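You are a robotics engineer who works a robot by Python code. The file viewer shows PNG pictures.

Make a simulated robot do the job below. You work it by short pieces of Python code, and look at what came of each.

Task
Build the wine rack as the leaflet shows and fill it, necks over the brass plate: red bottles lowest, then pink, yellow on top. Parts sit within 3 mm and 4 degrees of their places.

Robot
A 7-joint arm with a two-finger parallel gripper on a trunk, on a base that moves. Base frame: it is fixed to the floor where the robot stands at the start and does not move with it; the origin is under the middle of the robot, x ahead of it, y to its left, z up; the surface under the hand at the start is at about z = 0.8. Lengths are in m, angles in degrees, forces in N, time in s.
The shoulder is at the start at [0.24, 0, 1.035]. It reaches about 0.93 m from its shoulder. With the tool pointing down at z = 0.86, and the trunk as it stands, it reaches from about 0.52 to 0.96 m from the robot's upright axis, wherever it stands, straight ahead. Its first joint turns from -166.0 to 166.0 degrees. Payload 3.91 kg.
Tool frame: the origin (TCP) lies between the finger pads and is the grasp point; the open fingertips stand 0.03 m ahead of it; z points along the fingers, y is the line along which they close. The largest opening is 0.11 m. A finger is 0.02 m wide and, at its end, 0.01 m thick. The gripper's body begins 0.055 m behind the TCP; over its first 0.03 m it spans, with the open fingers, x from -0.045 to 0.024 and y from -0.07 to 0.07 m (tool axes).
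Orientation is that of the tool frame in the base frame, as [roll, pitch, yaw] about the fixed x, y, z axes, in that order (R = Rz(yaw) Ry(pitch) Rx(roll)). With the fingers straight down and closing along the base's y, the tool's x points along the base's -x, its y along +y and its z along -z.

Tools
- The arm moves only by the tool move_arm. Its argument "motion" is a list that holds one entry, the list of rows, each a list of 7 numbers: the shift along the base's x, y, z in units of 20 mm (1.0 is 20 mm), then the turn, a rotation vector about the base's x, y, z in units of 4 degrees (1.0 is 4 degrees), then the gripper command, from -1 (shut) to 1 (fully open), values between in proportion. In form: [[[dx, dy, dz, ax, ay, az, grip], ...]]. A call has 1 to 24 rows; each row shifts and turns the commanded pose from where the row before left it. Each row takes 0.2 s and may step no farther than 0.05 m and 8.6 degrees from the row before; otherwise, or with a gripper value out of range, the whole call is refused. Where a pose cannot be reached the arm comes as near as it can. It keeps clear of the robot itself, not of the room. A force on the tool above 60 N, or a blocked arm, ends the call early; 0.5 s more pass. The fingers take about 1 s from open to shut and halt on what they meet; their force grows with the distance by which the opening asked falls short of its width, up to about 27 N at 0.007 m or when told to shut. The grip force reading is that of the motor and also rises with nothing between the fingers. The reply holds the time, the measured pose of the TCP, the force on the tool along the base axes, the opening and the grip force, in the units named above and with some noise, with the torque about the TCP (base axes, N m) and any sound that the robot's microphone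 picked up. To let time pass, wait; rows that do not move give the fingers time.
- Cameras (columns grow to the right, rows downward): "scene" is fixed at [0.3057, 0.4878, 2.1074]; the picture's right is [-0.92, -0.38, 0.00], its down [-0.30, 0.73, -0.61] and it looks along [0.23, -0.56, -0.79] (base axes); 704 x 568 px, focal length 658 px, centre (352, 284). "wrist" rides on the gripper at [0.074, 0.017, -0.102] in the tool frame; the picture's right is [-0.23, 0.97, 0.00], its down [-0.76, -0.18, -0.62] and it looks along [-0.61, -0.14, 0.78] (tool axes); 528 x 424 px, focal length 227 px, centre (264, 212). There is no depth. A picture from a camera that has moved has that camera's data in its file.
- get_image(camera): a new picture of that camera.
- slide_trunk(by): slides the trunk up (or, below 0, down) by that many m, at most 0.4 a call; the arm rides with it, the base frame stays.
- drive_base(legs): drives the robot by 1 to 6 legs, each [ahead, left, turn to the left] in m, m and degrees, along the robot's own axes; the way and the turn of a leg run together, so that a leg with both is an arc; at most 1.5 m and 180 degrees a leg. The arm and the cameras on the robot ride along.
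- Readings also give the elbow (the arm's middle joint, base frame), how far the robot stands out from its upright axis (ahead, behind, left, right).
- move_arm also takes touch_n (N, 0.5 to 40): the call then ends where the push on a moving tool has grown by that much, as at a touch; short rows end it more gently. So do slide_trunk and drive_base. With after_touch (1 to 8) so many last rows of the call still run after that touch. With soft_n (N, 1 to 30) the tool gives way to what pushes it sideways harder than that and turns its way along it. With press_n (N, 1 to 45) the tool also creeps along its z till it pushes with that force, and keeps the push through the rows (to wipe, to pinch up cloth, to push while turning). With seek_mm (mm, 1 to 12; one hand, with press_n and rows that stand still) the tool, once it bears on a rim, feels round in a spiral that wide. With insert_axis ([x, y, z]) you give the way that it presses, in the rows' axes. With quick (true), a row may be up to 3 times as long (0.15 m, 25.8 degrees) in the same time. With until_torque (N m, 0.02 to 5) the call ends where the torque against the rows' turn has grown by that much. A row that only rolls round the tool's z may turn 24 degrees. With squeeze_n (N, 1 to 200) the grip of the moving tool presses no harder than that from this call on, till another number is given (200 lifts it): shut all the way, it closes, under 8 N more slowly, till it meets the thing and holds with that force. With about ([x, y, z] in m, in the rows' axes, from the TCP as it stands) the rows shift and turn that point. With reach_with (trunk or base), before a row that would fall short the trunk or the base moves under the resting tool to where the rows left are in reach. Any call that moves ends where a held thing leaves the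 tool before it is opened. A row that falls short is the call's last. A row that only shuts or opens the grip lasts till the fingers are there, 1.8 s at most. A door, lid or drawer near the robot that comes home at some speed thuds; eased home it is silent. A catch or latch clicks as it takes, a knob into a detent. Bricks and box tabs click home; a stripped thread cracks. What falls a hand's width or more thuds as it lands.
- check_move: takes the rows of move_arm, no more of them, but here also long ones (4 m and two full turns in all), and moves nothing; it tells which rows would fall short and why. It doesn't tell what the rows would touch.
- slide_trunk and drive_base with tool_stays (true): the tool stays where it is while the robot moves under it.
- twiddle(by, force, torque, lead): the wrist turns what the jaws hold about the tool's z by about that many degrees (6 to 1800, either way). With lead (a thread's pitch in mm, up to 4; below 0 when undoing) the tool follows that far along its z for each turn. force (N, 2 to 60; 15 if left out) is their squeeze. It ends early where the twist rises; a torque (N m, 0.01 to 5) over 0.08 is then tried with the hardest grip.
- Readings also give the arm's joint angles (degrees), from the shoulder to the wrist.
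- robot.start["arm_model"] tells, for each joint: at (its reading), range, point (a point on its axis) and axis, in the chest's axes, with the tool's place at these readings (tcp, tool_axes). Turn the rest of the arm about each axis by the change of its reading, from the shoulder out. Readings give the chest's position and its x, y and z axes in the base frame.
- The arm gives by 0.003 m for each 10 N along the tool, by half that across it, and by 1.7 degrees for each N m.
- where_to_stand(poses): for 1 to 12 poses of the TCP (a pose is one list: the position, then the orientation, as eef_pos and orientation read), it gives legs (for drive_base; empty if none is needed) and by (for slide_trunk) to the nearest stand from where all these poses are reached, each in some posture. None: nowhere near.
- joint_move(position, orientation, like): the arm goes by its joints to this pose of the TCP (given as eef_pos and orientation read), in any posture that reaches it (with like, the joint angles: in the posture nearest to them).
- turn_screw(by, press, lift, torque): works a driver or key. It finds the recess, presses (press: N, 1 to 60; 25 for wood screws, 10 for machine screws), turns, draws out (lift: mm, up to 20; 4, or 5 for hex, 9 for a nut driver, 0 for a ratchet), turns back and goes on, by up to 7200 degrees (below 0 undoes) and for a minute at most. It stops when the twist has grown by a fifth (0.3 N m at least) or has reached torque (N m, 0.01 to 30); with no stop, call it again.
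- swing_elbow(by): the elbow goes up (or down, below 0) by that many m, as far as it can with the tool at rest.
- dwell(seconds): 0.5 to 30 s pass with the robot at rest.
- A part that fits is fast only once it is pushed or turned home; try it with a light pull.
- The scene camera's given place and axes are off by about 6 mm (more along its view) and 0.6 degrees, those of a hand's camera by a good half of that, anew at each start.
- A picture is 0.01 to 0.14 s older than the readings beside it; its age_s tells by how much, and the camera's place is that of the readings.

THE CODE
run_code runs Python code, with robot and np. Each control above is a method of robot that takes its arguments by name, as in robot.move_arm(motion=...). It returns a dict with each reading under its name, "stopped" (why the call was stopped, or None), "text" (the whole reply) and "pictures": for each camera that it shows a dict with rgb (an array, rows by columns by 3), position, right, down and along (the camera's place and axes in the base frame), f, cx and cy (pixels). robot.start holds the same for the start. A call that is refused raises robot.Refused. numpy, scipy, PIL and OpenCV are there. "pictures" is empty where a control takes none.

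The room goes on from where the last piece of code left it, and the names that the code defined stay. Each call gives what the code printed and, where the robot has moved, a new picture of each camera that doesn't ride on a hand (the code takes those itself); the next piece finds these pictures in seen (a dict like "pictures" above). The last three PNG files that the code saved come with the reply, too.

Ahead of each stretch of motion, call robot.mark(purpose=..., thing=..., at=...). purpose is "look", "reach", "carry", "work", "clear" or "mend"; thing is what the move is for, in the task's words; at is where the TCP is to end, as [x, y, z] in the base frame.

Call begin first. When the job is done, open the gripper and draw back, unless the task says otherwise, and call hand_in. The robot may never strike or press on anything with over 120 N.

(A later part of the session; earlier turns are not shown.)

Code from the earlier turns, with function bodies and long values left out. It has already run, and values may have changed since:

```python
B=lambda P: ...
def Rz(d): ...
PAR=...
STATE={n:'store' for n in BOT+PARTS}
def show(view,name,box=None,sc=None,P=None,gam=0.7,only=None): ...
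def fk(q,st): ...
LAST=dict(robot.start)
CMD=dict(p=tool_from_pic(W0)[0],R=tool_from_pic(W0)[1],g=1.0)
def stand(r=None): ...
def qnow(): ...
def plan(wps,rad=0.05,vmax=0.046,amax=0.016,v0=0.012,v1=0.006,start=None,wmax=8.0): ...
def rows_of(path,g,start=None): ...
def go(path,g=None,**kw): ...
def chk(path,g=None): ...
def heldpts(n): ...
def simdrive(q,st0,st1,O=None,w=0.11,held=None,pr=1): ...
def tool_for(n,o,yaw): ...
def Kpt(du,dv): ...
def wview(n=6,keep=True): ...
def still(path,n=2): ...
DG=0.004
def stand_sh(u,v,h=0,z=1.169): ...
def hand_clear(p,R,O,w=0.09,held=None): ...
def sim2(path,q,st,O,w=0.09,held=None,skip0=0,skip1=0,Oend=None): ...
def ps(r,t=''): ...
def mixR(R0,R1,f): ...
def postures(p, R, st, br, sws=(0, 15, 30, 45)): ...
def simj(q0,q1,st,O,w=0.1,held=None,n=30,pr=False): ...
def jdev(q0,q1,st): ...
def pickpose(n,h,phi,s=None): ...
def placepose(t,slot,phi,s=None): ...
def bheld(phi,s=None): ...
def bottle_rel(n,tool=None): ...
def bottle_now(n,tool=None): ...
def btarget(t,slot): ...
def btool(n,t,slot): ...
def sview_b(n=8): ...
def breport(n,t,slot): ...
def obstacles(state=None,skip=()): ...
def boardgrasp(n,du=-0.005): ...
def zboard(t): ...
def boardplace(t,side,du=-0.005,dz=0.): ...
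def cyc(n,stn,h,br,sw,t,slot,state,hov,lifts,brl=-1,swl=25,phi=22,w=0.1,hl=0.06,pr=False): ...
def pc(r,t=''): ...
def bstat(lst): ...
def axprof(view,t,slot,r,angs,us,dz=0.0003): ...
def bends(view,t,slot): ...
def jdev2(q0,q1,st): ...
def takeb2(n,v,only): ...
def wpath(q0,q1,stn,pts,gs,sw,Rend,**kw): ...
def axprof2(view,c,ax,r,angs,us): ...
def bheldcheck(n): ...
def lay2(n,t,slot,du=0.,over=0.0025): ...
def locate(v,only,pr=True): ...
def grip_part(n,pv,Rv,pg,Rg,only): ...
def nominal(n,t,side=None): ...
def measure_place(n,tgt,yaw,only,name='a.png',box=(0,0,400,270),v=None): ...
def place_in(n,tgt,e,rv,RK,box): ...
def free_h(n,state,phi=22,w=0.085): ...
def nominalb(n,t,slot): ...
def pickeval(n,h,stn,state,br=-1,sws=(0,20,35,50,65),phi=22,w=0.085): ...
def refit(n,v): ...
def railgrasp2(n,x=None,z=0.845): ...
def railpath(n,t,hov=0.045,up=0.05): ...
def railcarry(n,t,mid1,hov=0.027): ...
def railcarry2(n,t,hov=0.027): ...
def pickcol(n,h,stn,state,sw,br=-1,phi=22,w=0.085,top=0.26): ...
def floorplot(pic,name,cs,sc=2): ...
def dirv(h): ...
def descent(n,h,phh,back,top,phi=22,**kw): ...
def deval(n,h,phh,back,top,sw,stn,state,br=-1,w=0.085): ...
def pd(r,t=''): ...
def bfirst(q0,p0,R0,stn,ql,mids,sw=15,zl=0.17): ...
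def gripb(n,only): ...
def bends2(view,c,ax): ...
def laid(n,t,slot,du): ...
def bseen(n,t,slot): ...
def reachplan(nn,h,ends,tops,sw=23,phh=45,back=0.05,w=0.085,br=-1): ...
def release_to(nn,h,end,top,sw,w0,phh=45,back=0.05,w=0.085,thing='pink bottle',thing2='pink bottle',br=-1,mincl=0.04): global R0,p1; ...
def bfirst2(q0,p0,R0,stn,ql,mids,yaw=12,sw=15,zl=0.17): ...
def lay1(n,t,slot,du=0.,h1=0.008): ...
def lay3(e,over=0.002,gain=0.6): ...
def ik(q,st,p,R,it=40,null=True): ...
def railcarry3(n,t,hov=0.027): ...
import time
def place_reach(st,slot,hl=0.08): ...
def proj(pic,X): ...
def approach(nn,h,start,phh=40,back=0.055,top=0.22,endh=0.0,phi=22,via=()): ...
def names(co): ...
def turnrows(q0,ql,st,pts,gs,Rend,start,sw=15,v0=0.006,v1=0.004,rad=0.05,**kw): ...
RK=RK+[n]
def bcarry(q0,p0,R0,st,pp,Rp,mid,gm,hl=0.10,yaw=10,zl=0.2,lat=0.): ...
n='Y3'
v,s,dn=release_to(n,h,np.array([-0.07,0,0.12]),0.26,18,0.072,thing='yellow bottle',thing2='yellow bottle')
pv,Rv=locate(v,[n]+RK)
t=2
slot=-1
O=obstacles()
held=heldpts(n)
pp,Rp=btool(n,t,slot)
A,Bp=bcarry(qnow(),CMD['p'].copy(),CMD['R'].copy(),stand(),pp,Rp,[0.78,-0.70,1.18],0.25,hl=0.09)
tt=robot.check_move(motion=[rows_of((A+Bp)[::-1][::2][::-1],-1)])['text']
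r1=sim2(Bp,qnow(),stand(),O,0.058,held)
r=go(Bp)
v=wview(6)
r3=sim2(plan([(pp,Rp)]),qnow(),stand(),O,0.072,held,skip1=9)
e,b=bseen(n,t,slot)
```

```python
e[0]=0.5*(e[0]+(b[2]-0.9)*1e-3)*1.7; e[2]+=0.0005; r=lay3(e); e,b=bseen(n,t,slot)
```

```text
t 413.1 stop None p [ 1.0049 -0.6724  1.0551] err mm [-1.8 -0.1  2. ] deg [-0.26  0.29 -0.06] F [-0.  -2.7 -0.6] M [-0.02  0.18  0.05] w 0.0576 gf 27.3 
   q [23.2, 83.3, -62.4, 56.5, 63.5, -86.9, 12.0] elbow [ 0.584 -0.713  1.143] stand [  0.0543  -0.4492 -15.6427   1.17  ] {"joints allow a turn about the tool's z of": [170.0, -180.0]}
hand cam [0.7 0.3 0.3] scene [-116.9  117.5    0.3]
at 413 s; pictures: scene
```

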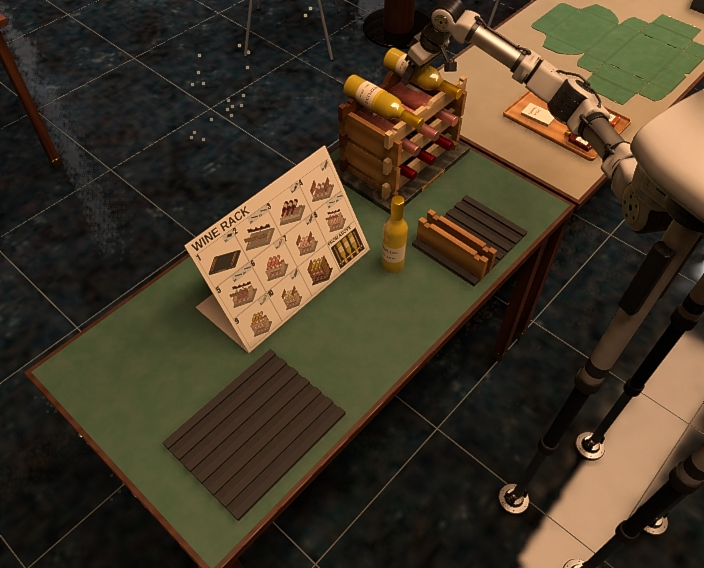

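```python
laid(n,t,slot,0.0005);RK=RK+[n]
p1=CMD['p'].copy();R0=CMD['R'].copy();O=obstacles();stn=stand();t0=time.time()
reachplan('Y2',-5,[np.array([-0.06,0.03,0.12]),np.array([-0.11,0.06,0.135])],[0.25,0.28],sw=20)
d=deval('Y2',-5,45,0.05,0.26,20,stn,STATE);pg,Rg=pickpose('Y2',-5,22);pp3,Rp3=placepose(2,0,22)
Ox=obstacles(skip=['Y2'])
for mid,gm in(([0.76,-0.34,1.18],0.25),([0.76,-0.38,1.19],0.35)):
    A,Bp=bcarry(d['qg'],pg,Rg,stn,pp3,Rp3,mid,gm,hl=0.12,yaw=12)
    r1=sim2(A+Bp,d['qg'],stn,Ox,0.058,bheld(22),skip0=3);ps(r1,f'{len(A)} {len(Bp)}');print(r1['Q'][::4].round(0));print([hand_clear(a_,b_,Ox,0.058,bheld(22))[::2] for a_,b_ in A+Bp])
    r3=sim2(plan([(pp3,Rp3)],start=Bp[-1]),r1['q'],stn,Ox,0.066,bheld(22),skip1=9);ps(r3,'down')
print(time.time()-t0)
```

```text
[-0.06  0.03  0.12] 0.25 lift lim 15 0.139 j (0.067, 'fing', 'Y3', np.float64(0.0)) 0.115 0.491 0.092
      {'qh': [11, 115, -81, 128, 72, -95, -72], 'qg': [-7, 96, -129, 121, 19, -99, -45], 'swg': 27, 'lim': 9, 'arm': (0.06, 'flange', 'Y2'), 'all': (0.039, 'palm', 'S0', 7), 'own': (0.014, 'fing', 'Y2'), 'self': 0.12}
[-0.06  0.03  0.12] 0.28 lift lim 15 0.139 j (0.067, 'fing', 'Y3', np.float64(0.0)) 0.112 0.487 0.089
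      {'qh': [12, 117, -78, 126, 75, -96, -75], 'qg': [-6, 96, -128, 121, 19, -99, -46], 'swg': 26, 'lim': 7, 'arm': (0.06, 'flange', 'Y2'), 'all': (0.039, 'palm', 'S0', 8), 'own': (0.014, 'fing', 'Y2'), 'self': 0.117}
[-0.11   0.06   0.135] 0.25 lift lim 10 0.138 j (0.086, 'fing', 'Y3', np.float64(0.0)) 0.115 0.422 0.069
      {'qh': [11, 115, -81, 128, 72, -95, -72], 'qg': [-7, 96, -129, 121, 19, -99, -45], 'swg': 27, 'lim': 9, 'arm': (0.06, 'flange', 'Y2'), 'all': (0.039, 'palm', 'S0', 7), 'own': (0.014, 'fing', 'Y2'), 'self': 0.12}
[-0.11   0.06   0.135] 0.28 lift lim 10 0.138 j (0.086, 'fing', 'Y3', np.float64(0.0)) 0.112 0.417 0.066
      {'qh': [12, 117, -78, 126, 75, -96, -75], 'qg': [-6, 96, -128, 121, 19, -99, -46], 'swg': 26, 'lim': 7, 'arm': (0.06, 'flange', 'Y2'), 'all': (0.039, 'palm', 'S0', 8), 'own': (0.014, 'fing', 'Y2'), 'self': 0.117}
13 22 {'q': [14.0, 93.0, -57.0, 53.0, 64.0, -97.0, 17.0], 'worst': (0.039, 'palm', 'S0', 0), 'self': (0.122, 'upper', 'self', 6), 'err': np.float64(0.0), 'dq': 9, 'n': 35, 'lim': 12}
[[  -6.   97. -127.  122.   20.  -99.  -46.]
 [   2.  110. -111.  131.   32.  -96.  -55.]
 [  20.  108.  -85.  133.   46.  -91.  -57.]
 [  25.  104.  -75.  131.   54.  -88.  -54.]
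 [  26.  101.  -73.  122.   58.  -93.  -44.]
 [  25.   96.  -69.  108.   63.  -98.  -29.]
 [  23.   92.  -64.   92.   66.  -99.  -13.]
 [  20.   91.  -60.   74.   65.  -99.    4.]
 [  15.   93.  -58.   56.   64.  -97.   16.]]
[(0.009, 'table'), (0.028, 'table'), (0.059, 'table'), (0.077, 'S0'), (0.097, 'S0'), (0.127, 'S0'), (0.152, 'leaf'), (0.161, 'leaf'), (0.164, 'L2'), (0.166, 'L2'), (0.167, 'L2'), (0.169, 'L2'), (0.171, 'L2'), (0.167, 'L2'), (0.16, 'L2'), (0.15, 'L2'), (0.135, 'L2'), (0.121, 'L2'), (0.109, 'L2'), (0.1, 'L2'), (0.095, 'L2'), (0.091, 'Y1'), (0.087, 'Y1'), (0.08, 'Y1'), (0.076, 'Y1'), (0.072, 'Y1'), (0.067, 'Y1'), (0.066, 'Y1'), (0.066, 'Y1'), (0.068, 'Y1'), (0.07, 'Y1'), (0.072, 'Y1'), (0.074, 'Y1'), (0.076, 'Y1'), (0.077, 'Y3')]
down {'q': [19.0, 81.0, -61.0, 63.0, 60.0, -90.0, 21.0], 'worst': (0.018, 'palm', 'Y3', 5), 'self': (0.143, 'upper', 'self', 0), 'err': np.float64(0.0), 'dq': 3, 'n': 6, 'lim': 19}
14 20 {'q': [14.0, 93.0, -57.0, 53.0, 64.0, -97.0, 17.0], 'worst': (0.039, 'palm', 'S0', 0), 'self': (0.122, 'upper', 'self', 5), 'err': np.float64(0.0), 'dq': 9, 'n': 34, 'lim': 12}
[[  -6.   97. -127.  122.   20.  -99.  -46.]
 [   4.  111. -109.  132.   33.  -96.  -56.]
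 [  21.  107.  -84.  133.   48.  -93.  -54.]
 [  29.  101.  -70.  131.   58.  -92.  -47.]
 [  29.   99.  -69.  124.   61.  -95.  -39.]
 [  26.   96.  -67.  106.   65. -101.  -24.]
 [  24.   92.  -63.   89.   67. -101.   -9.]
 [  19.   92.  -59.   69.   65.  -99.    8.]
 [  15.   93.  -57.   54.   64.  -97.   17.]]
[(0.01, 'table'), (0.032, 'table'), (0.066, 'table'), (0.08, 'S0'), (0.105, 'S0'), (0.137, 'S0'), (0.154, 'leaf'), (0.159, 'L2'), (0.159, 'L2'), (0.16, 'L2'), (0.161, 'Y1'), (0.16, 'Y1'), (0.16, 'Y1'), (0.16, 'Y1'), (0.156, 'Y1'), (0.147, 'Y1'), (0.135, 'Y1'), (0.12, 'L2'), (0.106, 'L2'), (0.097, 'L2'), (0.092, 'L2'), (0.089, 'Y1'), (0.083, 'Y1'), (0.078, 'Y1'), (0.076, 'Y1'), (0.072, 'Y1'), (0.069, 'Y1'), (0.069, 'Y1'), (0.07, 'Y1'), (0.071, 'Y1'), (0.073, 'Y1'), (0.075, 'Y1'), (0.076, 'Y1'), (0.077, 'Y3')]
down {'q': [19.0, 81.0, -62.0, 63.0, 60.0, -90.0, 21.0], 'worst': (0.018, 'palm', 'Y3', 5), 'self': (0.143, 'upper', 'self', 0), 'err': np.float64(0.0), 'dq': 3, 'n': 6, 'lim': 19}
4.344068765640259
at 413 s; pictures: none, as the robot has not moved
```

```python
n='Y2';h=-5
v,s,dn=release_to(n,h,np.array([-0.09,0.05,0.13]),0.255,20,0.072,thing='yellow bottle',thing2='yellow bottle')
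for nn,sl in(('Y1',1),('Y3',-1)): print(nn,(bends2(s,btarget(2,sl)+[0,0,0.0003],Rz(PAR['K_a'])@[1,0,0])-0.9).round(1))
locate(v,RK);show(v,'a.png',gam=0.7)
v=wview(6);pv,Rv=locate(v,RK+['MS','S0','S1']);print((bottle_rel(n,(pv,Rv))-bottle_rel(n))*1e3);show(v,'b.png',gam=0.7)
r2=sim2(dn,qnow(),stand(),obstacles(skip=[n]),0.085);ps(r2);chk(dn)
```

```text
t 415.3 stop None p [ 1.0062 -0.6704  1.0549] err mm [-0.5  1.8  1.7] deg [-0.23  0.27 -0.05] F [-0.1 -0.3 -0.2] M [-0.01  0.02  0.  ] w 0.072 gf 0.0 
   q [23.1, 83.3, -62.3, 56.3, 63.5, -87.0, 11.9] elbow [ 0.584 -0.713  1.146] stand [  0.0542  -0.4489 -15.6267   1.17  ] {'mean force': [0.05, -0.52, -0.94], "joints allow a turn about the tool's z of": [170.0, -180.0]}
t 417.7 stop None p [ 0.916  -0.6203  1.1848] err mm [-0.7  2.   1.7] deg [ 0.03 -0.19  0.01] F [ 0.3 -0.3  0.4] M [ 0.01 -0.01  0.02] w 0.0845 gf 0.1 
   q [29.6, 88.8, -55.9, 79.2, 69.9, -103.1, 26.7] elbow [ 0.558 -0.749  1.182] stand [  0.0533  -0.448  -15.6267   1.1682] {"joints allow a turn about the tool's z of": [150.0, -200.0]}
j {'q': [11.0, 116.0, -81.0, 128.0, 73.0, -95.0, -73.0], 'worst': (0.077, 'fing', 'Y3', np.float64(0.0)), 'self': (0.114, 'upper', 'self', np.float64(1.0)), 'len': np.float64(0.444), 'straight': np.float64(0.406), 'zmin': np.float64(1.146)}
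t 421.1 stop None p [ 0.6927 -0.2816  1.1493] err mm [-1.5  1.1  3.4] deg [ 0.1  -0.08 -0.15] F [-0.4  0.6  0.3] M [-0.04 -0.    0.  ] w 0.0845 gf 0.1 
   q [10.9, 114.0, -79.6, 127.5, 72.1, -97.0, -73.1] elbow [ 0.594 -0.626  1.319] stand [  0.0527  -0.4485 -15.6267   1.1687] {}
Y1 [-117.3  115.7   -0.8]
Y3 [-116.7  117.7    0.5]
view off [-0.47, 0.46, -1.2, -0.0, -0.0, 0.1]
view off [1.37, -1.01, -0.97, -0.05, -0.04, 0.06]
[-0.5581 -1.1438 -1.8793]
 {'q': [-6.0, 96.0, -128.0, 121.0, 19.0, -99.0, -46.0], 'worst': (0.039, 'palm', 'S0', 8), 'self': (0.12, 'upper', 'self', 0), 'err': np.float64(0.0), 'dq': 10, 'n': 10, 'lim': 11}
check: every row is in reach
at 421 s; pictures: scene, a.png, b.png
```

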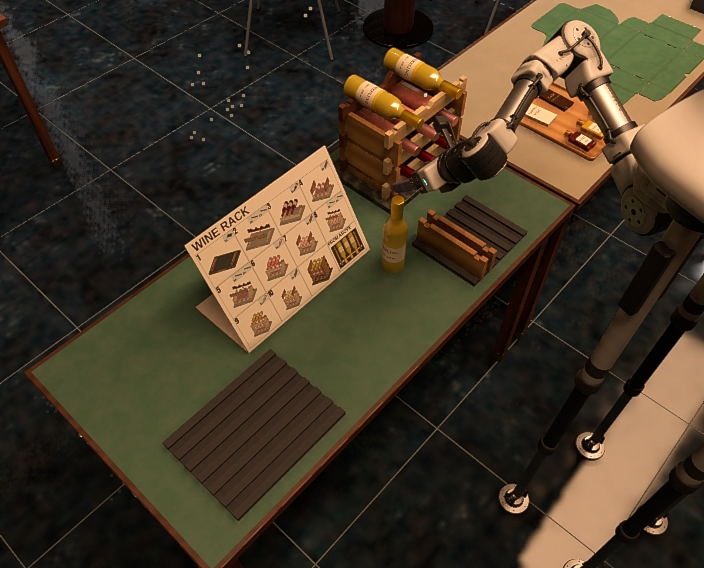

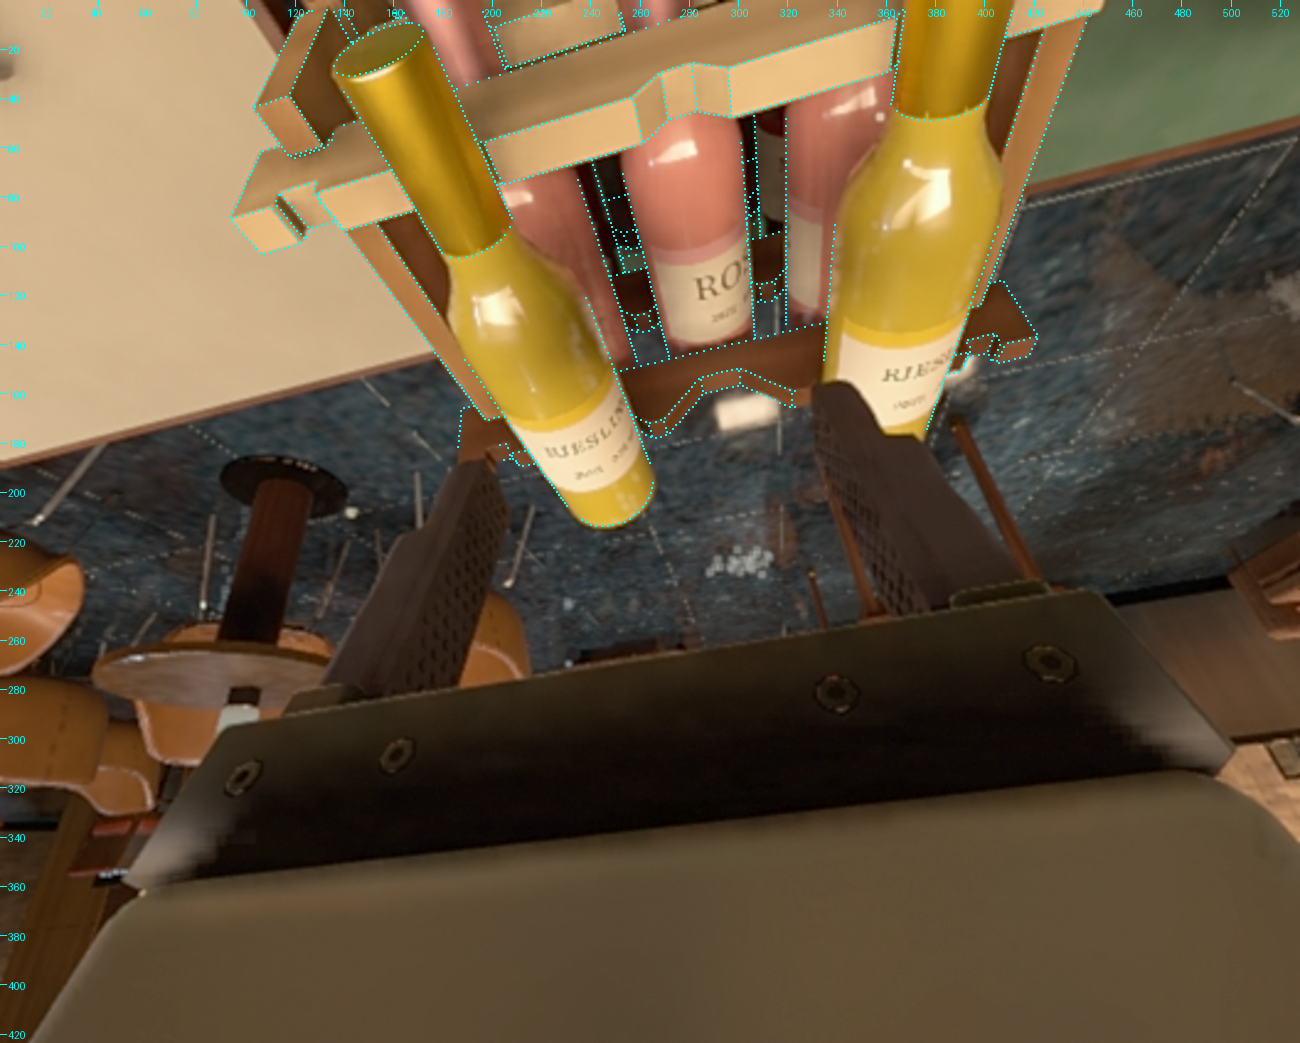

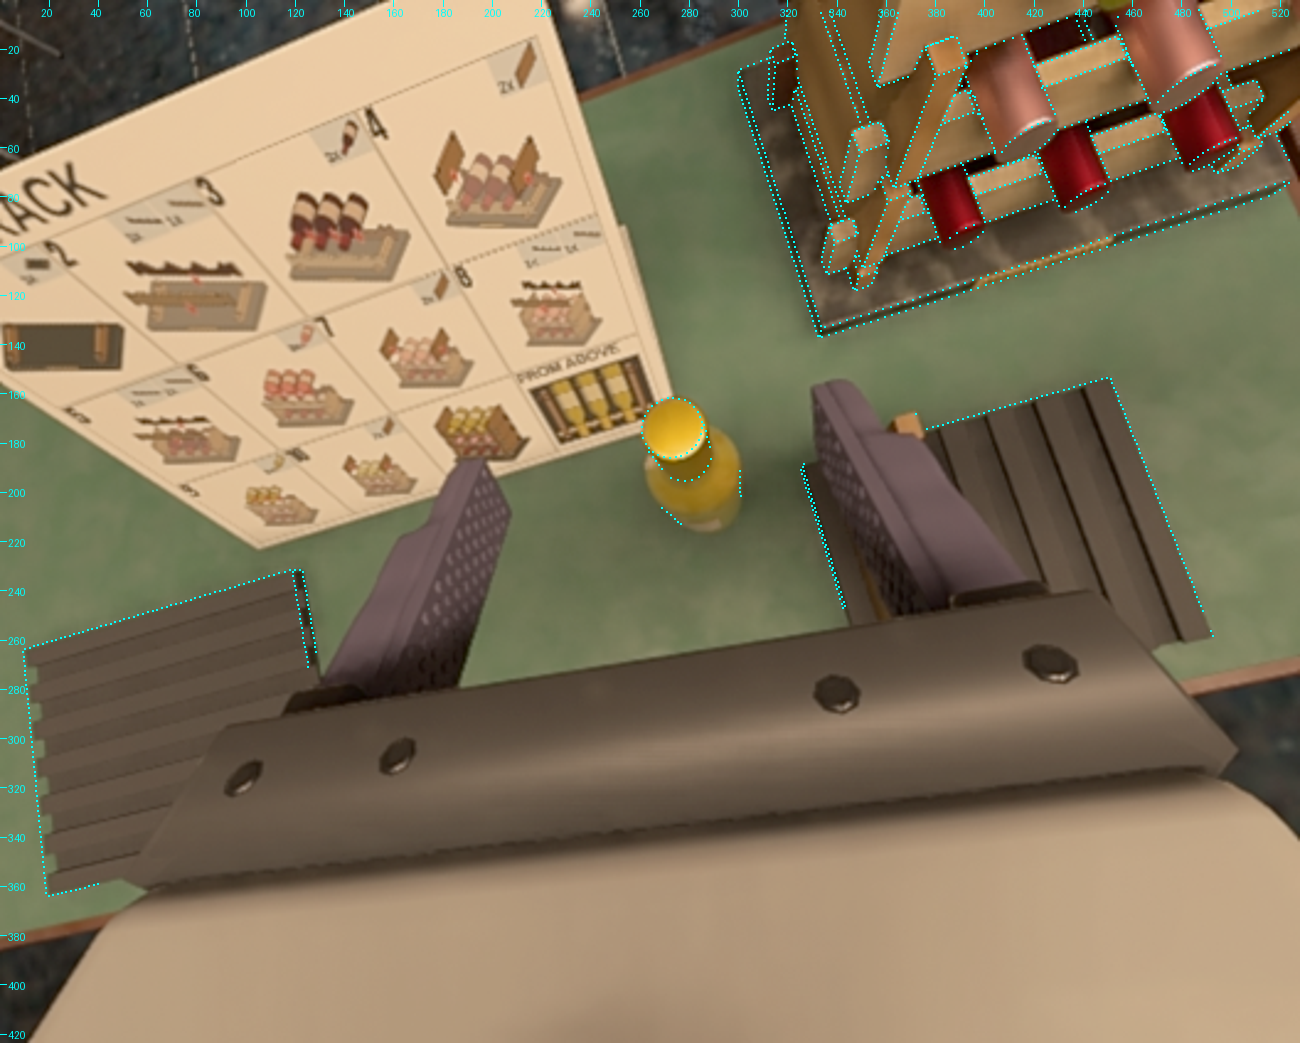

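```python
r=go(still(dn,1));assert r['stopped'] is None
v=wview(6);print('rel',(bottle_rel(n)*1e3).round(1));pv,Rv=locate(v,[n,'S0','S1']+RK);print('rel seen',(bottle_rel(n,(pv,Rv))*1e3).round(1))
assert np.abs(bottle_rel(n,(pv,Rv))-[0,0,DG]).max()<0.005
v=gripb(n,['MS','S0','S1']+RK)
t=2;slot=0;O=obstacles();held=heldpts(n);pp,Rp=btool(n,t,slot)
A,Bp=bcarry(qnow(),CMD['p'].copy(),CMD['R'].copy(),stand(),pp,Rp,[0.76,-0.38,1.19],0.35,hl=0.115,yaw=12)
r1=sim2(A+Bp,qnow(),stand(),O,0.058,held,skip0=3);ps(r1,f'{len(A)} {len(Bp)}')
tt=robot.check_move(motion=[rows_of((A+Bp)[::-1][::2][::-1],-1)])['text'];print(tt)
```

```text
t 424.3 stop None p [ 0.7433 -0.287   0.8939] err mm [-0.7  0.   2.9] deg [ 0.05  0.08 -0.07] F [ 0.1 -0.2  2. ] M [ 0.01 -0.01  0.  ] w 0.0845 gf 0.0 
   q [-6.4, 97.0, -128.3, 121.5, 20.1, -98.9, -45.1] elbow [ 0.642 -0.546  1.19 ] stand [  0.0528  -0.4484 -15.6267   1.1685] {"joints allow a turn about the tool's z of": [320.0, -140.0]}
rel [-2.4 -0.   5.8]
view off [0.58, -0.17, 0.22, -0.15, 0.04, 0.06]
rel seen [-2.8 -0.4  5.4]
t 425.5 stop None p [ 0.7424 -0.2871  0.8908] err mm [-2.2  0.   2.2] deg [ 0.03  0.05 -0.12] F [-0.1  0.6  0. ] M [ 0.01  0.   -0.01] w 0.0574 gf 27.1 
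   q [-6.4, 96.7, -128.6, 121.3, 19.9, -98.9, -45.0] elbow [ 0.644 -0.543  1.19 ] stand [  0.0527  -0.4485 -15.6267   1.1686] {'mean force': [-0.12, -0.3, 0.22], "joints allow a turn about the tool's z of": [320.0, -140.0]}
in hand s 0.0872 c [ 0.     -0.0001  0.0058] ax [ 0.9268 -0.0005 -0.3755]
view off [0.0022, -0.0008, 0.0017, 0.043, 0.0866, 0.0199]
s seen 0.0873 s by height 0.0896 [0.0873, -0.0003, 0.0036, 22.1457, 0.0]
14 20 {'q': [14.0, 93.0, -58.0, 53.0, 64.0, -96.0, 18.0], 'worst': (0.039, 'palm', 'S0', 0), 'self': (0.122, 'upper', 'self', 5), 'err': np.float64(0.0), 'dq': 9, 'n': 34, 'lim': 11}
every row is in reach
at 426 s; pictures: scene, a.png
```

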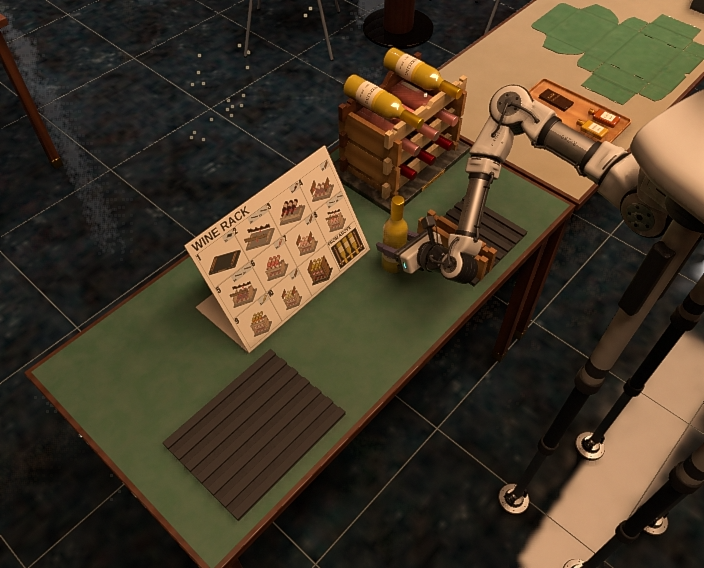

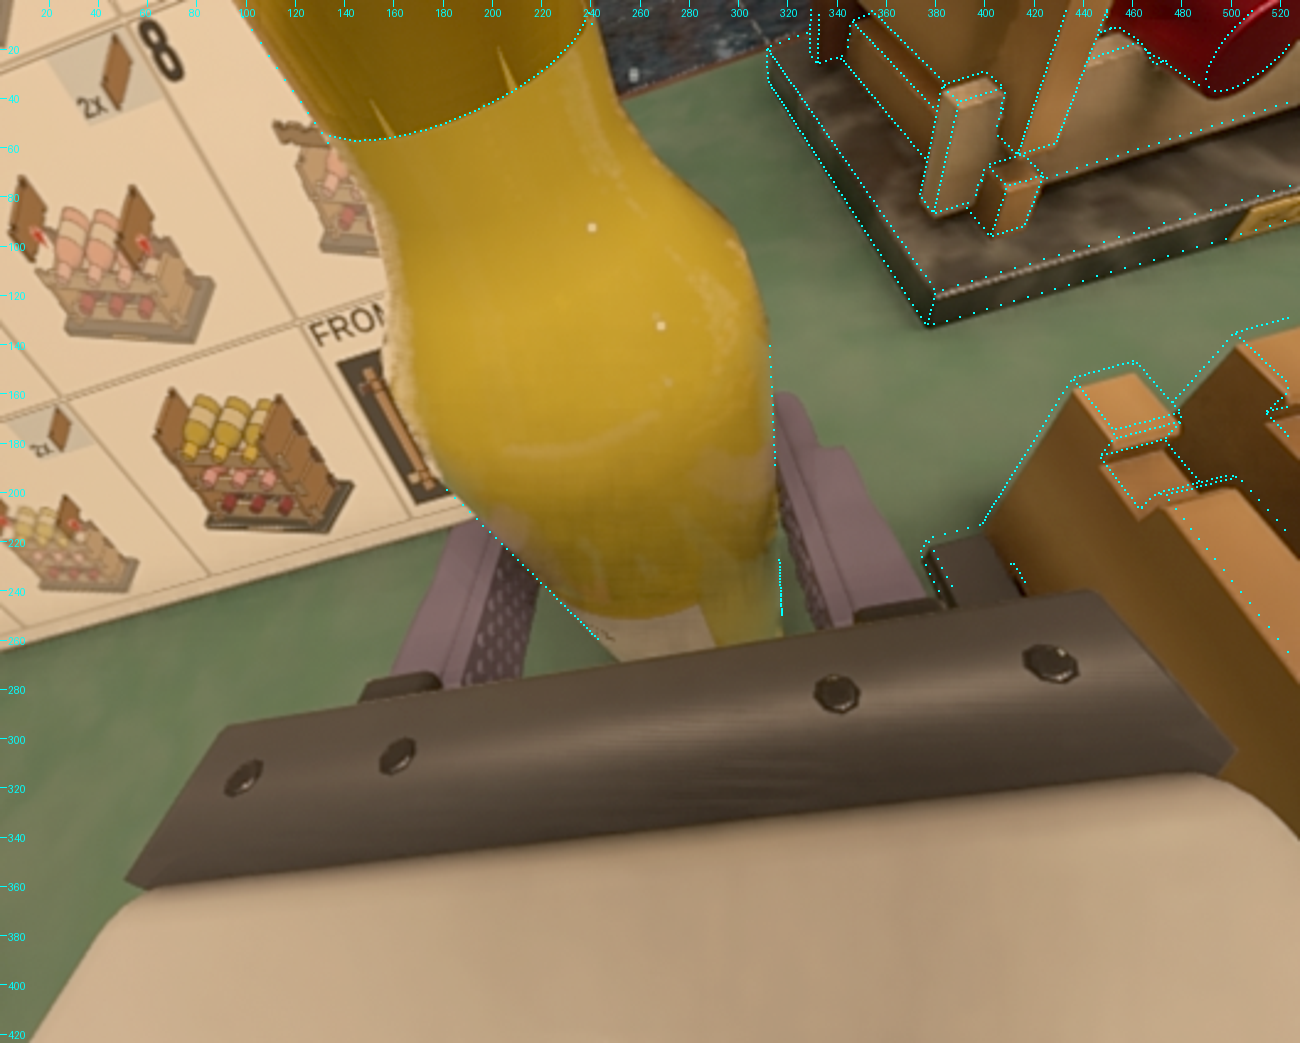

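```python
robot.mark(purpose='carry',thing='yellow bottle',at=B(pp).tolist())
r=go(A);assert r['stopped'] is None and 0.055<LAST['gripper_width']<0.06
r1=sim2(Bp,qnow(),stand(),O,0.058,held);ps(r1);assert r1['worst'][0]>0.045
r=go(Bp);assert r['stopped'] is None
e=breport(n,t,slot)
v=wview(6);pv,Rv=locate(v,RK);show(v,'a.png',gam=0.7);print('seen',((bottle_now(n,(pv,Rv))[0]-btarget(t,slot))*1e3).round(1))
r3=sim2(plan([(pp,Rp)]),qnow(),stand(),O,0.066,held,skip1=9);ps(r3,'down')
s=sview_b(12);show(s,'b.png',(315,15,545,310),gam=0.7)
```

```text
t 428.8 stop None p [ 0.7594 -0.3818  1.192 ] err mm [-0.6 -1.8  2. ] deg [ 0.21 -0.08 -0.19] F [ 0.5  0.7 -6.3] M [-0.    0.03 -0.01] w 0.0574 gf 27.0 
   q [30.2, 99.8, -68.4, 130.7, 58.5, -91.9, -46.4] elbow [ 0.555 -0.741  1.243] stand [  0.0532  -0.4484 -15.6267   1.1686] {"joints allow a turn about the tool's z of": [240.0, -130.0]}
 {'q': [14.0, 92.0, -57.0, 53.0, 63.0, -97.0, 17.0], 'worst': (0.065, 'fing', 'Y1', 13), 'self': (0.126, 'upper', 'self', 0), 'err': np.float64(0.0), 'dq': 5, 'n': 20, 'lim': 14}
t 433.2 stop None p [ 1.0056 -0.5913  1.1706] err mm [ 0.8 -0.1  1.6] deg [-0.17 -0.21 -0.08] F [-1.   0.1 -5.7] M [-0.03  0.02  0.01] w 0.0574 gf 26.8 
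   q [14.2, 92.2, -56.4, 53.4, 62.8, -96.6, 17.3] elbow [ 0.611 -0.67   1.201] stand [  0.054   -0.4485 -15.6267   1.1699] {"joints allow a turn about the tool's z of": [160.0, -190.0]}
Y2 off mm [  0.8  -0.  116.5] yaw -0.08 neck up -0.21
view off [-1.05, 0.64, -1.0, -0.0, 0.02, 0.07]
seen [ -0.2   0.7 115.5]
down {'q': [18.0, 81.0, -61.0, 63.0, 59.0, -90.0, 21.0], 'worst': (0.017, 'palm', 'Y1', 5), 'self': (0.144, 'upper', 'self', 0), 'err': np.float64(0.0), 'dq': 3, 'n': 6, 'lim': 19}
at 433 s; pictures: scene, a.png, b.png
```

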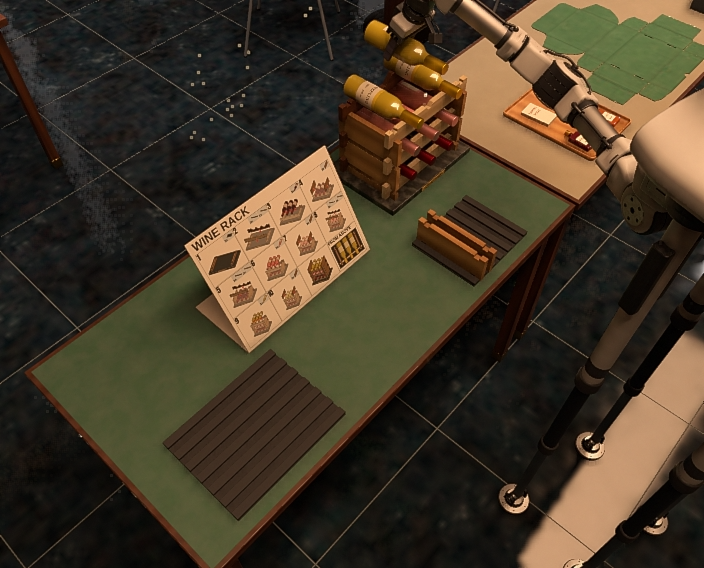

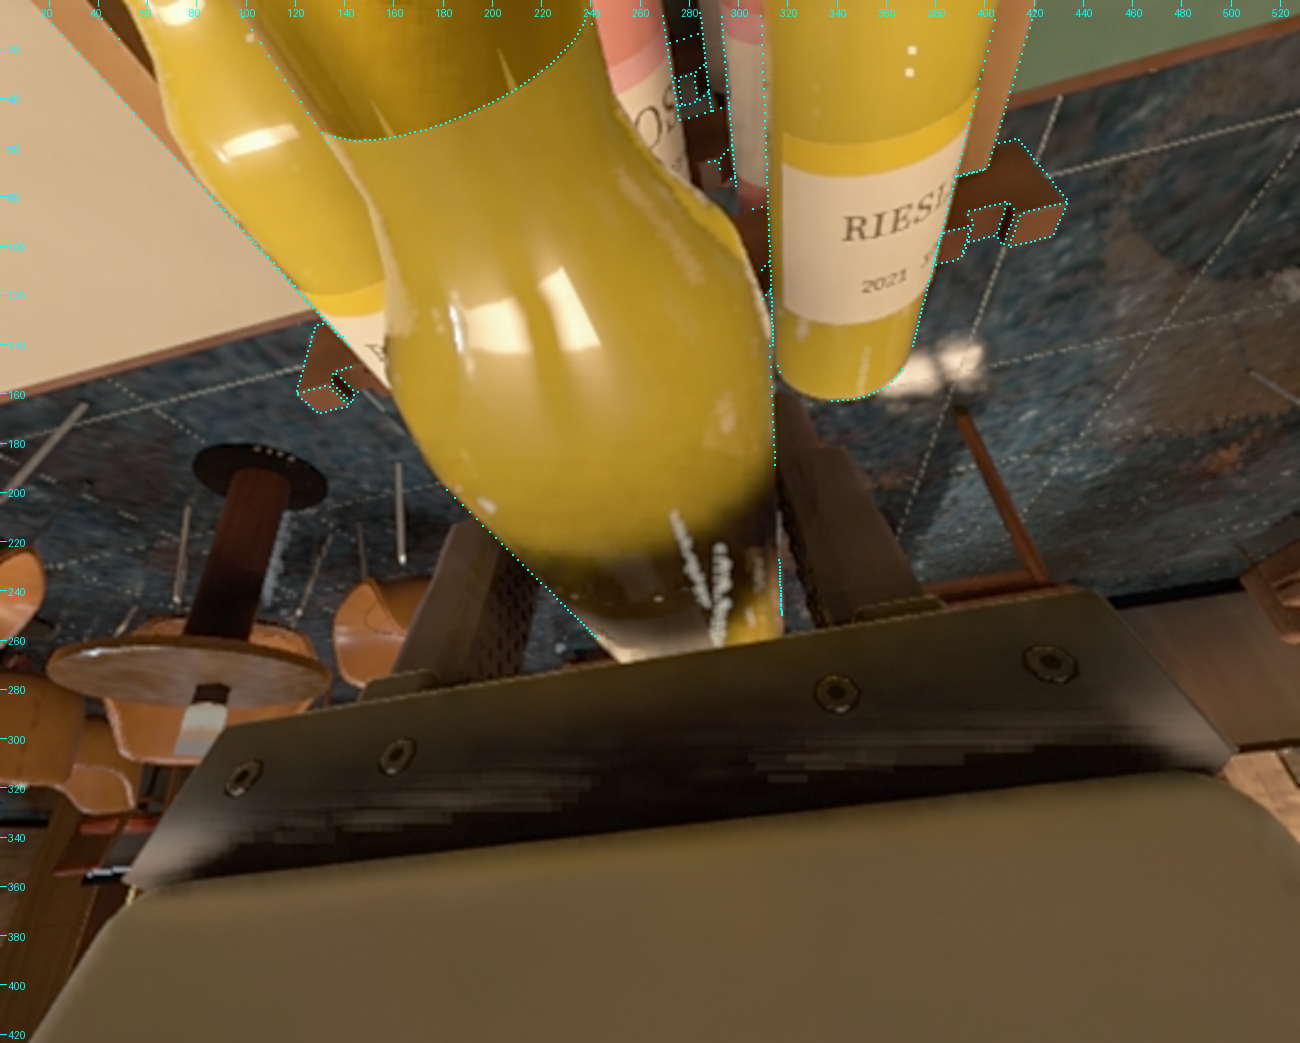

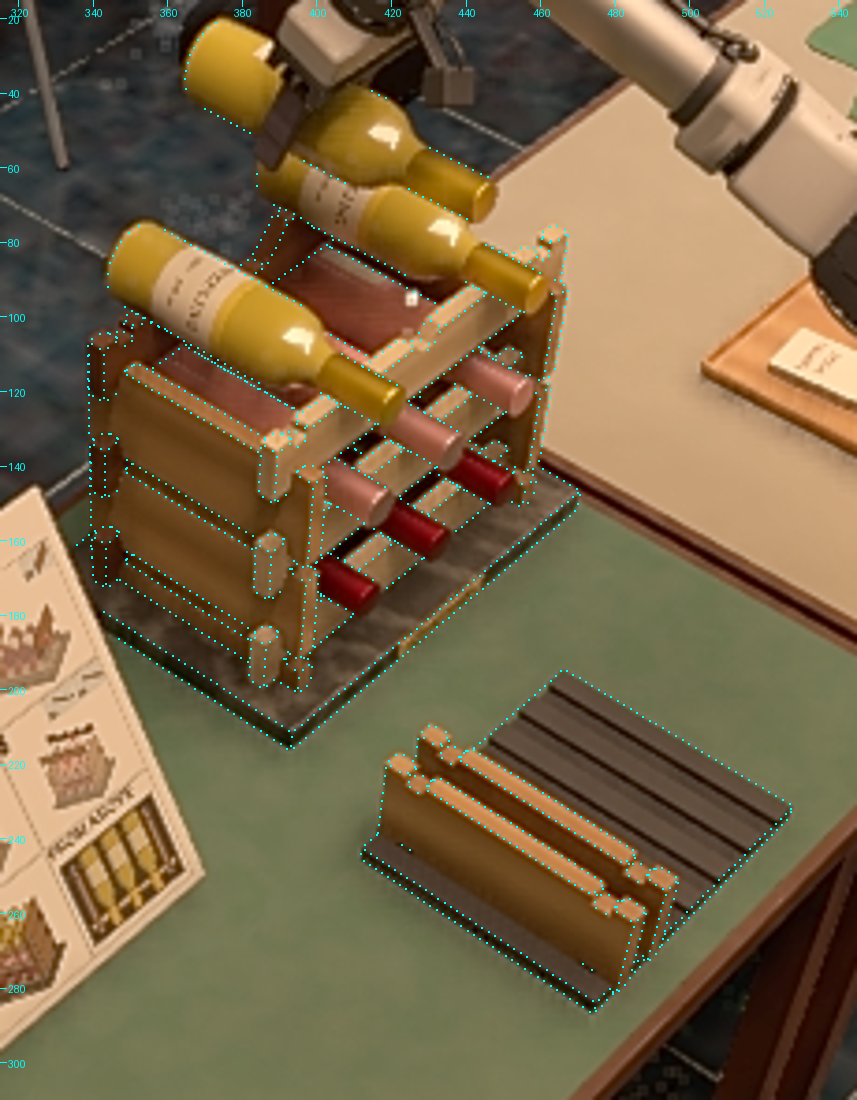

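```python
e=lay1(n,t,slot,du=0.0005); print(LAST['stopped'],LAST['gripper_width'])
e,b=bseen(n,t,slot)
```

```text
t 435.5 stop None p [ 1.0056 -0.5912  1.0641] err mm [ 0.6 -0.   3.4] deg [-0.1  -0.01 -0.26] F [ 0.  0. -6.] M [-0.01 -0.01  0.  ] w 0.0574 gf 27.1 
   q [18.2, 82.3, -61.0, 61.6, 60.3, -90.4, 20.6] elbow [ 0.599 -0.686  1.136] stand [  0.054   -0.4485 -15.6267   1.1699] {'mean force': [0.11, 0.11, -6.65], "joints allow a turn about the tool's z of": [160.0, -190.0]}
Y2 off mm [ 0.8  0.1 10.3] yaw -0.18 neck up 0.2
None 0.0574
hand cam [0.7 1.3 8.7] scene [-116.3  117.5    0.6]
at 435 s; pictures: scene
```

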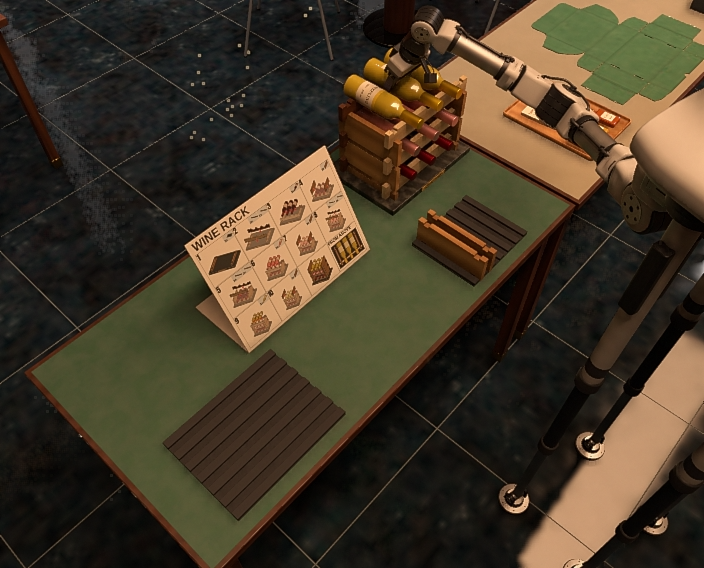

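```python
e[0]=0.0; e[2]+=0.0006; r=lay3(e); e,b=bseen(n,t,slot)
```

```text
t 436.5 stop None p [ 1.0026 -0.5914  1.0558] err mm [-2.3  0.6  6.3] deg [-0.06  0.03 -0.08] F [ 2.3 -2.7 -1.1] M [-0.02  0.1   0.05] w 0.0574 gf 27.3 
   q [18.5, 81.2, -61.2, 62.3, 59.7, -90.0, 20.7] elbow [ 0.601 -0.689  1.128] stand [  0.0538  -0.4487 -15.6347   1.1701] {"joints allow a turn about the tool's z of": [160.0, -190.0]}
hand cam [-1.7 -0.   0.2] scene [-117.9  116.1   -0.9]
at 437 s; pictures: scene
```

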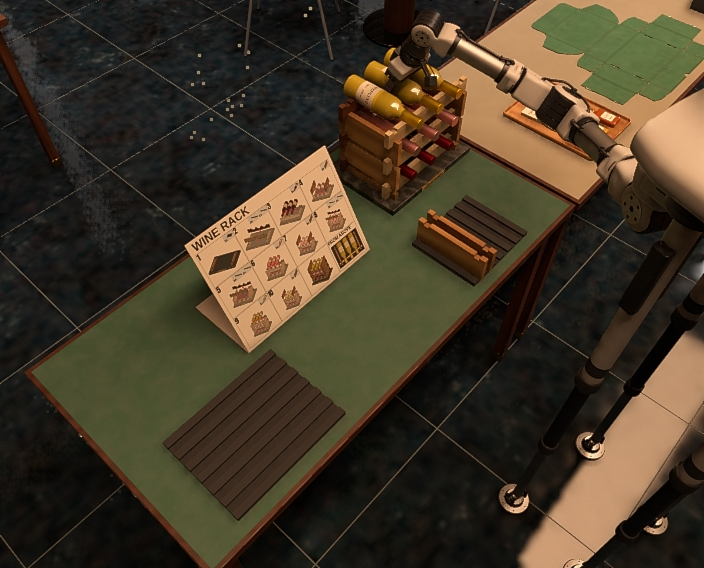

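```python
laid(n,t,slot,-0.0012);RK=RK+[n]
p1=CMD['p'].copy();R0=CMD['R'].copy();O=obstacles();st=stand();t0=time.time()
pg,Rg=boardgrasp('S1',-0.014)
way=plan([(p1+[0,0,0.09],R0),(np.array([0.82,-0.52,1.15]),mixR(R0,Rg,0.4)),(pg+[0,0,0.14],Rg),(pg+[0,0,0.04],Rg)],rad=[0.035,0.08,0.05],v0=0.008,v1=0.005)
r=sim2(way+[(pg,Rg)],qnow(),st,O,0.066,skip0=3,skip1=5);ps(r,'way');print(r['Q'][::2].round(0))
for n_ in ['S1','S0']:
  for k in ('_x','_y','_z','_rz','_rx','_ry'): PAR['h'+n_+k]=PAR['hS2'+k]
held=heldpts('S1');O1=obstacles(skip=['S1'])
for sh in((0.345,-0.57,-15.6),(0.36,-0.60,-15.6)):
    stF=stand_sh(*sh);print(sh,np.round(stF,3))
    tgt=Kpt(0,-0.135)+[0,0,zboard(2)];pt_,Rt=tool_for('S1',tgt,PAR['K_a'])
    A=plan([(pg+[0,0,0.13],Rg),(np.array([0.655,-0.56,1.14]),Rt)],start=(pg,Rg),rad=0.06,v0=0.005,v1=0.012,amax=0.013,vmax=0.045)
    r1=sim2(A,r['q'],st,O1,0.014,held,skip0=3);ps(r1,'A');simdrive(r1['q'],st,stF,O1,0.014,held);pa,Ra=fk(r1['q'],stF)[:2]
    Bp=plan([(np.array([0.76,pt_[1]-0.006,1.17]),Rt),(pt_+[0,-0.003,0.06],Rt),(pt_+[0,0,0.025],Rt)],start=(pa,Ra),rad=[0.06,0.03],v0=0.005,v1=0.003,amax=0.013,vmax=0.045)
    r2=sim2(Bp,r1['q'],stF,O1,0.014,held,skip1=3);ps(r2,'B');print(r2['Q'][::2].round(0));print([hand_clear(a_,b_,O1,0.014,held)[::2] for a_,b_ in A+Bp])
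print(time.time()-t0)
```

```text
way {'q': [39.0, 70.0, -94.0, 130.0, 71.0, -99.0, 75.0], 'worst': (0.023, 'palm', 'Y2', 0), 'self': (0.143, 'upper', 'self', 8), 'err': np.float64(0.0), 'dq': 10, 'n': 18, 'lim': 2}
[[  18.   82.  -61.   62.   60.  -90.   20.]
 [  17.   88.  -58.   59.   63.  -95.   20.]
 [  23.   85.  -57.   79.   67. -106.   32.]
 [  27.   84.  -58.   96.   75. -113.   45.]
 [  32.   84.  -63.  110.   85. -112.   58.]
 [  34.   82.  -69.  122.   90. -110.   70.]
 [  35.   78.  -77.  130.   89. -108.   79.]
 [  37.   74.  -85.  131.   81. -104.   77.]
 [  38.   72.  -89.  131.   77. -102.   76.]]
(0.345, -0.57, -15.6) [  0.114  -0.505 -15.6     1.169]
A {'q': [51.0, 94.0, -64.0, 122.0, 108.0, -110.0, 59.0], 'worst': (0.038, 'held', 'S0', 3), 'self': (0.111, 'upper', 'self', 10), 'err': np.float64(0.0), 'dq': 6, 'n': 11, 'lim': 4}
drive [ 0.073 -0.038  0.035] worst (0.024, 'held', 'Y2', np.float64(1.0)) max u 0.114 tcp [ 0.7151 -0.6164  1.1389]
B {'q': [29.0, 101.0, -79.0, 59.0, 94.0, -105.0, 17.0], 'worst': (0.01, 'held', 'Y3', 2), 'self': (0.098, 'upper', 'self', 3), 'err': np.float64(0.0), 'dq': 10, 'n': 12, 'lim': 5}
[[  52.   95.  -64.  121.  109. -109.   58.]
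 [  56.   97.  -64.  114.  108. -110.   48.]
 [  54.  100.  -68.   99.  104. -110.   34.]
 [  41.  102.  -73.   79.   99. -108.   26.]
 [  30.  103.  -77.   61.   96. -108.   18.]
 [  28.  101.  -79.   59.   94. -105.   17.]]
[(0.012, 'table'), (0.016, 'S0'), (0.021, 'S0'), (0.038, 'S0'), (0.079, 'S0'), (0.093, 'Y1'), (0.088, 'Y1'), (0.085, 'Y1'), (0.084, 'Y1'), (0.084, 'Y2'), (0.082, 'Y2'), (0.026, 'Y2'), (0.019, 'Y3'), (0.01, 'Y3'), (0.035, 'Y3'), (0.039, 'Y3'), (0.039, 'Y3'), (0.038, 'Y3'), (0.037, 'Y3'), (0.035, 'Y3'), (0.026, 'D2'), (0.014, 'L2'), (0.008, 'D2')]
(0.36, -0.6, -15.6) [  0.129  -0.535 -15.6     1.169]
A {'q': [51.0, 94.0, -64.0, 122.0, 108.0, -110.0, 59.0], 'worst': (0.038, 'held', 'S0', 3), 'self': (0.111, 'upper', 'self', 10), 'err': np.float64(0.0), 'dq': 6, 'n': 11, 'lim': 4}
drive [ 0.096 -0.063  0.035] worst (0.012, 'held', 'Y3', np.float64(1.0)) max u 0.129 tcp [ 0.7301 -0.6464  1.1389]
B {'q': [30.0, 101.0, -78.0, 67.0, 95.0, -105.0, 23.0], 'worst': (0.003, 'held', 'Y3', 1), 'self': (0.1, 'upper', 'self', 3), 'err': np.float64(0.0), 'dq': 9, 'n': 12, 'lim': 5}
[[  52.   95.  -64.  121.  109. -109.   58.]
 [  56.   97.  -64.  115.  108. -110.   49.]
 [  51.  100.  -68.  100.  105. -109.   38.]
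 [  40.  102.  -73.   82.  100. -108.   30.]
 [  31.  103.  -76.   67.   97. -107.   23.]
 [  30.  101.  -78.   66.   95. -105.   23.]]
[(0.012, 'table'), (0.016, 'S0'), (0.021, 'S0'), (0.038, 'S0'), (0.079, 'S0'), (0.093, 'Y1'), (0.088, 'Y1'), (0.085, 'Y1'), (0.084, 'Y1'), (0.084, 'Y2'), (0.082, 'Y2'), (0.007, 'Y3'), (0.003, 'Y3'), (0.02, 'Y3'), (0.041, 'L2'), (0.039, 'Y3'), (0.038, 'Y3'), (0.038, 'Y3'), (0.037, 'Y3'), (0.034, 'Y3'), (0.024, 'D2'), (0.013, 'L2'), (0.008, 'D2')]
1.802060604095459
at 437 s; pictures: none, as the robot has not moved
```

```python
lift=plan([(p1+[0,0,0.09],R0),(p1+[-0.12,0.03,0.125],R0)],v0=0.008,v1=0.015,rad=0.035)
r=sim2(lift,qnow(),st,O,0.066,skip0=3);ps(r,'lift')
for top in(0.10,0.16):
    qh=postures(pg+[0,0,top],Rg,st,-1,(20,))[0][1];rj=simj(r['q'],qh,st,O,0.066);ps(rj,f'j {top}');print(jdev(r['q'],qh,st))
    rd=sim2(plan([(pg,Rg)],start=(pg+[0,0,top],Rg)),qh,st,O1,0.026,skip1=5);ps(rd,'  dn')
stF=stand_sh(0.345,-0.57,-15.6)
A=plan([(pg+[0,0,0.14],Rg),(np.array([0.655,-0.655,1.17]),Rt)],start=(pg,Rg),rad=0.08,v0=0.005,v1=0.012,amax=0.013,vmax=0.045)
r1=sim2(A,rd['q'],st,O1,0.014,held,skip0=3);ps(r1,'A');print(r1['Q'][::2].round(0));simdrive(r1['q'],st,stF,O1,0.014,held);pa,Ra=fk(r1['q'],stF)[:2]
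Bp=plan([(np.array([0.80,pt_[1]-0.004,1.172]),Rt),(pt_+[0,-0.002,0.06],Rt),(pt_+[0,0,0.025],Rt)],start=(pa,Ra),rad=[0.06,0.03],v0=0.005,v1=0.003,amax=0.013,vmax=0.045)
r2=sim2(Bp,r1['q'],stF,O1,0.014,held,skip1=3);ps(r2,'B');print(r2['Q'][::2].round(0));print([hand_clear(a_,b_,O1,0.014,held)[::2] for a_,b_ in A+Bp])
```

```text
lift {'q': [27.0, 85.0, -54.0, 90.0, 68.0, -108.0, 36.0], 'worst': (0.022, 'palm', 'Y2', 0), 'self': (0.144, 'upper', 'self', 7), 'err': np.float64(0.0), 'dq': 9, 'n': 8, 'lim': 7}
j 0.1 {'q': [37.0, 110.0, -95.0, 131.0, 102.0, -73.0, 76.0], 'worst': (0.048, 'fing', 'Y1', np.float64(0.45)), 'self': (0.111, 'upper', 'self', np.float64(1.0)), 'len': np.float64(0.375), 'straight': np.float64(0.337), 'zmin': np.float64(0.986)}
0.069
  dn {'q': [32.0, 102.0, -110.0, 130.0, 87.0, -67.0, 81.0], 'worst': (0.059, 'palm', 'S0', 5), 'self': (0.113, 'upper', 'self', 0), 'err': np.float64(0.0), 'dq': 4, 'n': 6, 'lim': 15}
j 0.16 {'q': [39.0, 113.0, -87.0, 129.0, 110.0, -78.0, 74.0], 'worst': (0.078, 'fing', 'Y2', np.float64(0.0)), 'self': (0.102, 'upper', 'self', np.float64(1.0)), 'len': np.float64(0.343), 'straight': np.float64(0.307), 'zmin': np.float64(1.046)}
0.064
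  dn {'q': [32.0, 101.0, -109.0, 130.0, 86.0, -68.0, 81.0], 'worst': (0.059, 'palm', 'S0', 6), 'self': (0.106, 'upper', 'self', 0), 'err': np.float64(0.0), 'dq': 6, 'n': 7, 'lim': 13}
A {'q': [68.0, 109.0, -69.0, 115.0, 116.0, -99.0, 38.0], 'worst': (0.041, 'held', 'S0', 3), 'self': (0.069, 'upper', 'self', 12), 'err': np.float64(0.0), 'dq': 6, 'n': 13, 'lim': 14}
[[  33.  102. -108.  130.   88.  -69.   80.]
 [  35.  106. -101.  131.   95.  -72.   78.]
 [  42.  110.  -88.  131.  107.  -78.   72.]
 [  54.  110.  -79.  128.  112.  -86.   60.]
 [  62.  109.  -73.  123.  115.  -93.   49.]
 [  66.  109.  -70.  118.  116.  -97.   41.]
 [  68.  109.  -69.  115.  116.  -99.   38.]]
drive [ 0.073 -0.038  0.035] worst (0.047, 'held', 'Y3', np.float64(0.96)) max u 0.114 tcp [ 0.7152 -0.7114  1.1689]
B {'q': [29.0, 106.0, -87.0, 59.0, 102.0, -100.0, 16.0], 'worst': (0.033, 'held', 'Y3', 7), 'self': (0.071, 'upper', 'self', 0), 'err': np.float64(0.0), 'dq': 10, 'n': 11, 'lim': 12}
[[  67.  109.  -70.  114.  116. -100.   37.]
 [  60.  109.  -74.  104.  113. -100.   33.]
 [  48.  109.  -79.   86.  109. -101.   27.]
 [  35.  109.  -84.   68.  105. -102.   20.]
 [  29.  107.  -87.   58.  103. -102.   16.]
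 [  29.  106.  -87.   59.  102. -100.   16.]]
[(0.012, 'table'), (0.016, 'S0'), (0.021, 'S0'), (0.041, 'S0'), (0.082, 'S0'), (0.094, 'Y1'), (0.091, 'Y1'), (0.09, 'Y2'), (0.085, 'Y2'), (0.084, 'Y2'), (0.089, 'Y3'), (0.087, 'Y3'), (0.087, 'Y3'), (0.044, 'Y3'), (0.044, 'Y3'), (0.045, 'L2'), (0.038, 'Y3'), (0.038, 'Y3'), (0.037, 'Y3'), (0.037, 'Y3'), (0.033, 'Y3'), (0.025, 'Y3'), (0.013, 'D2'), (0.008, 'D2')]
at 437 s; pictures: none, as the robot has not moved
```

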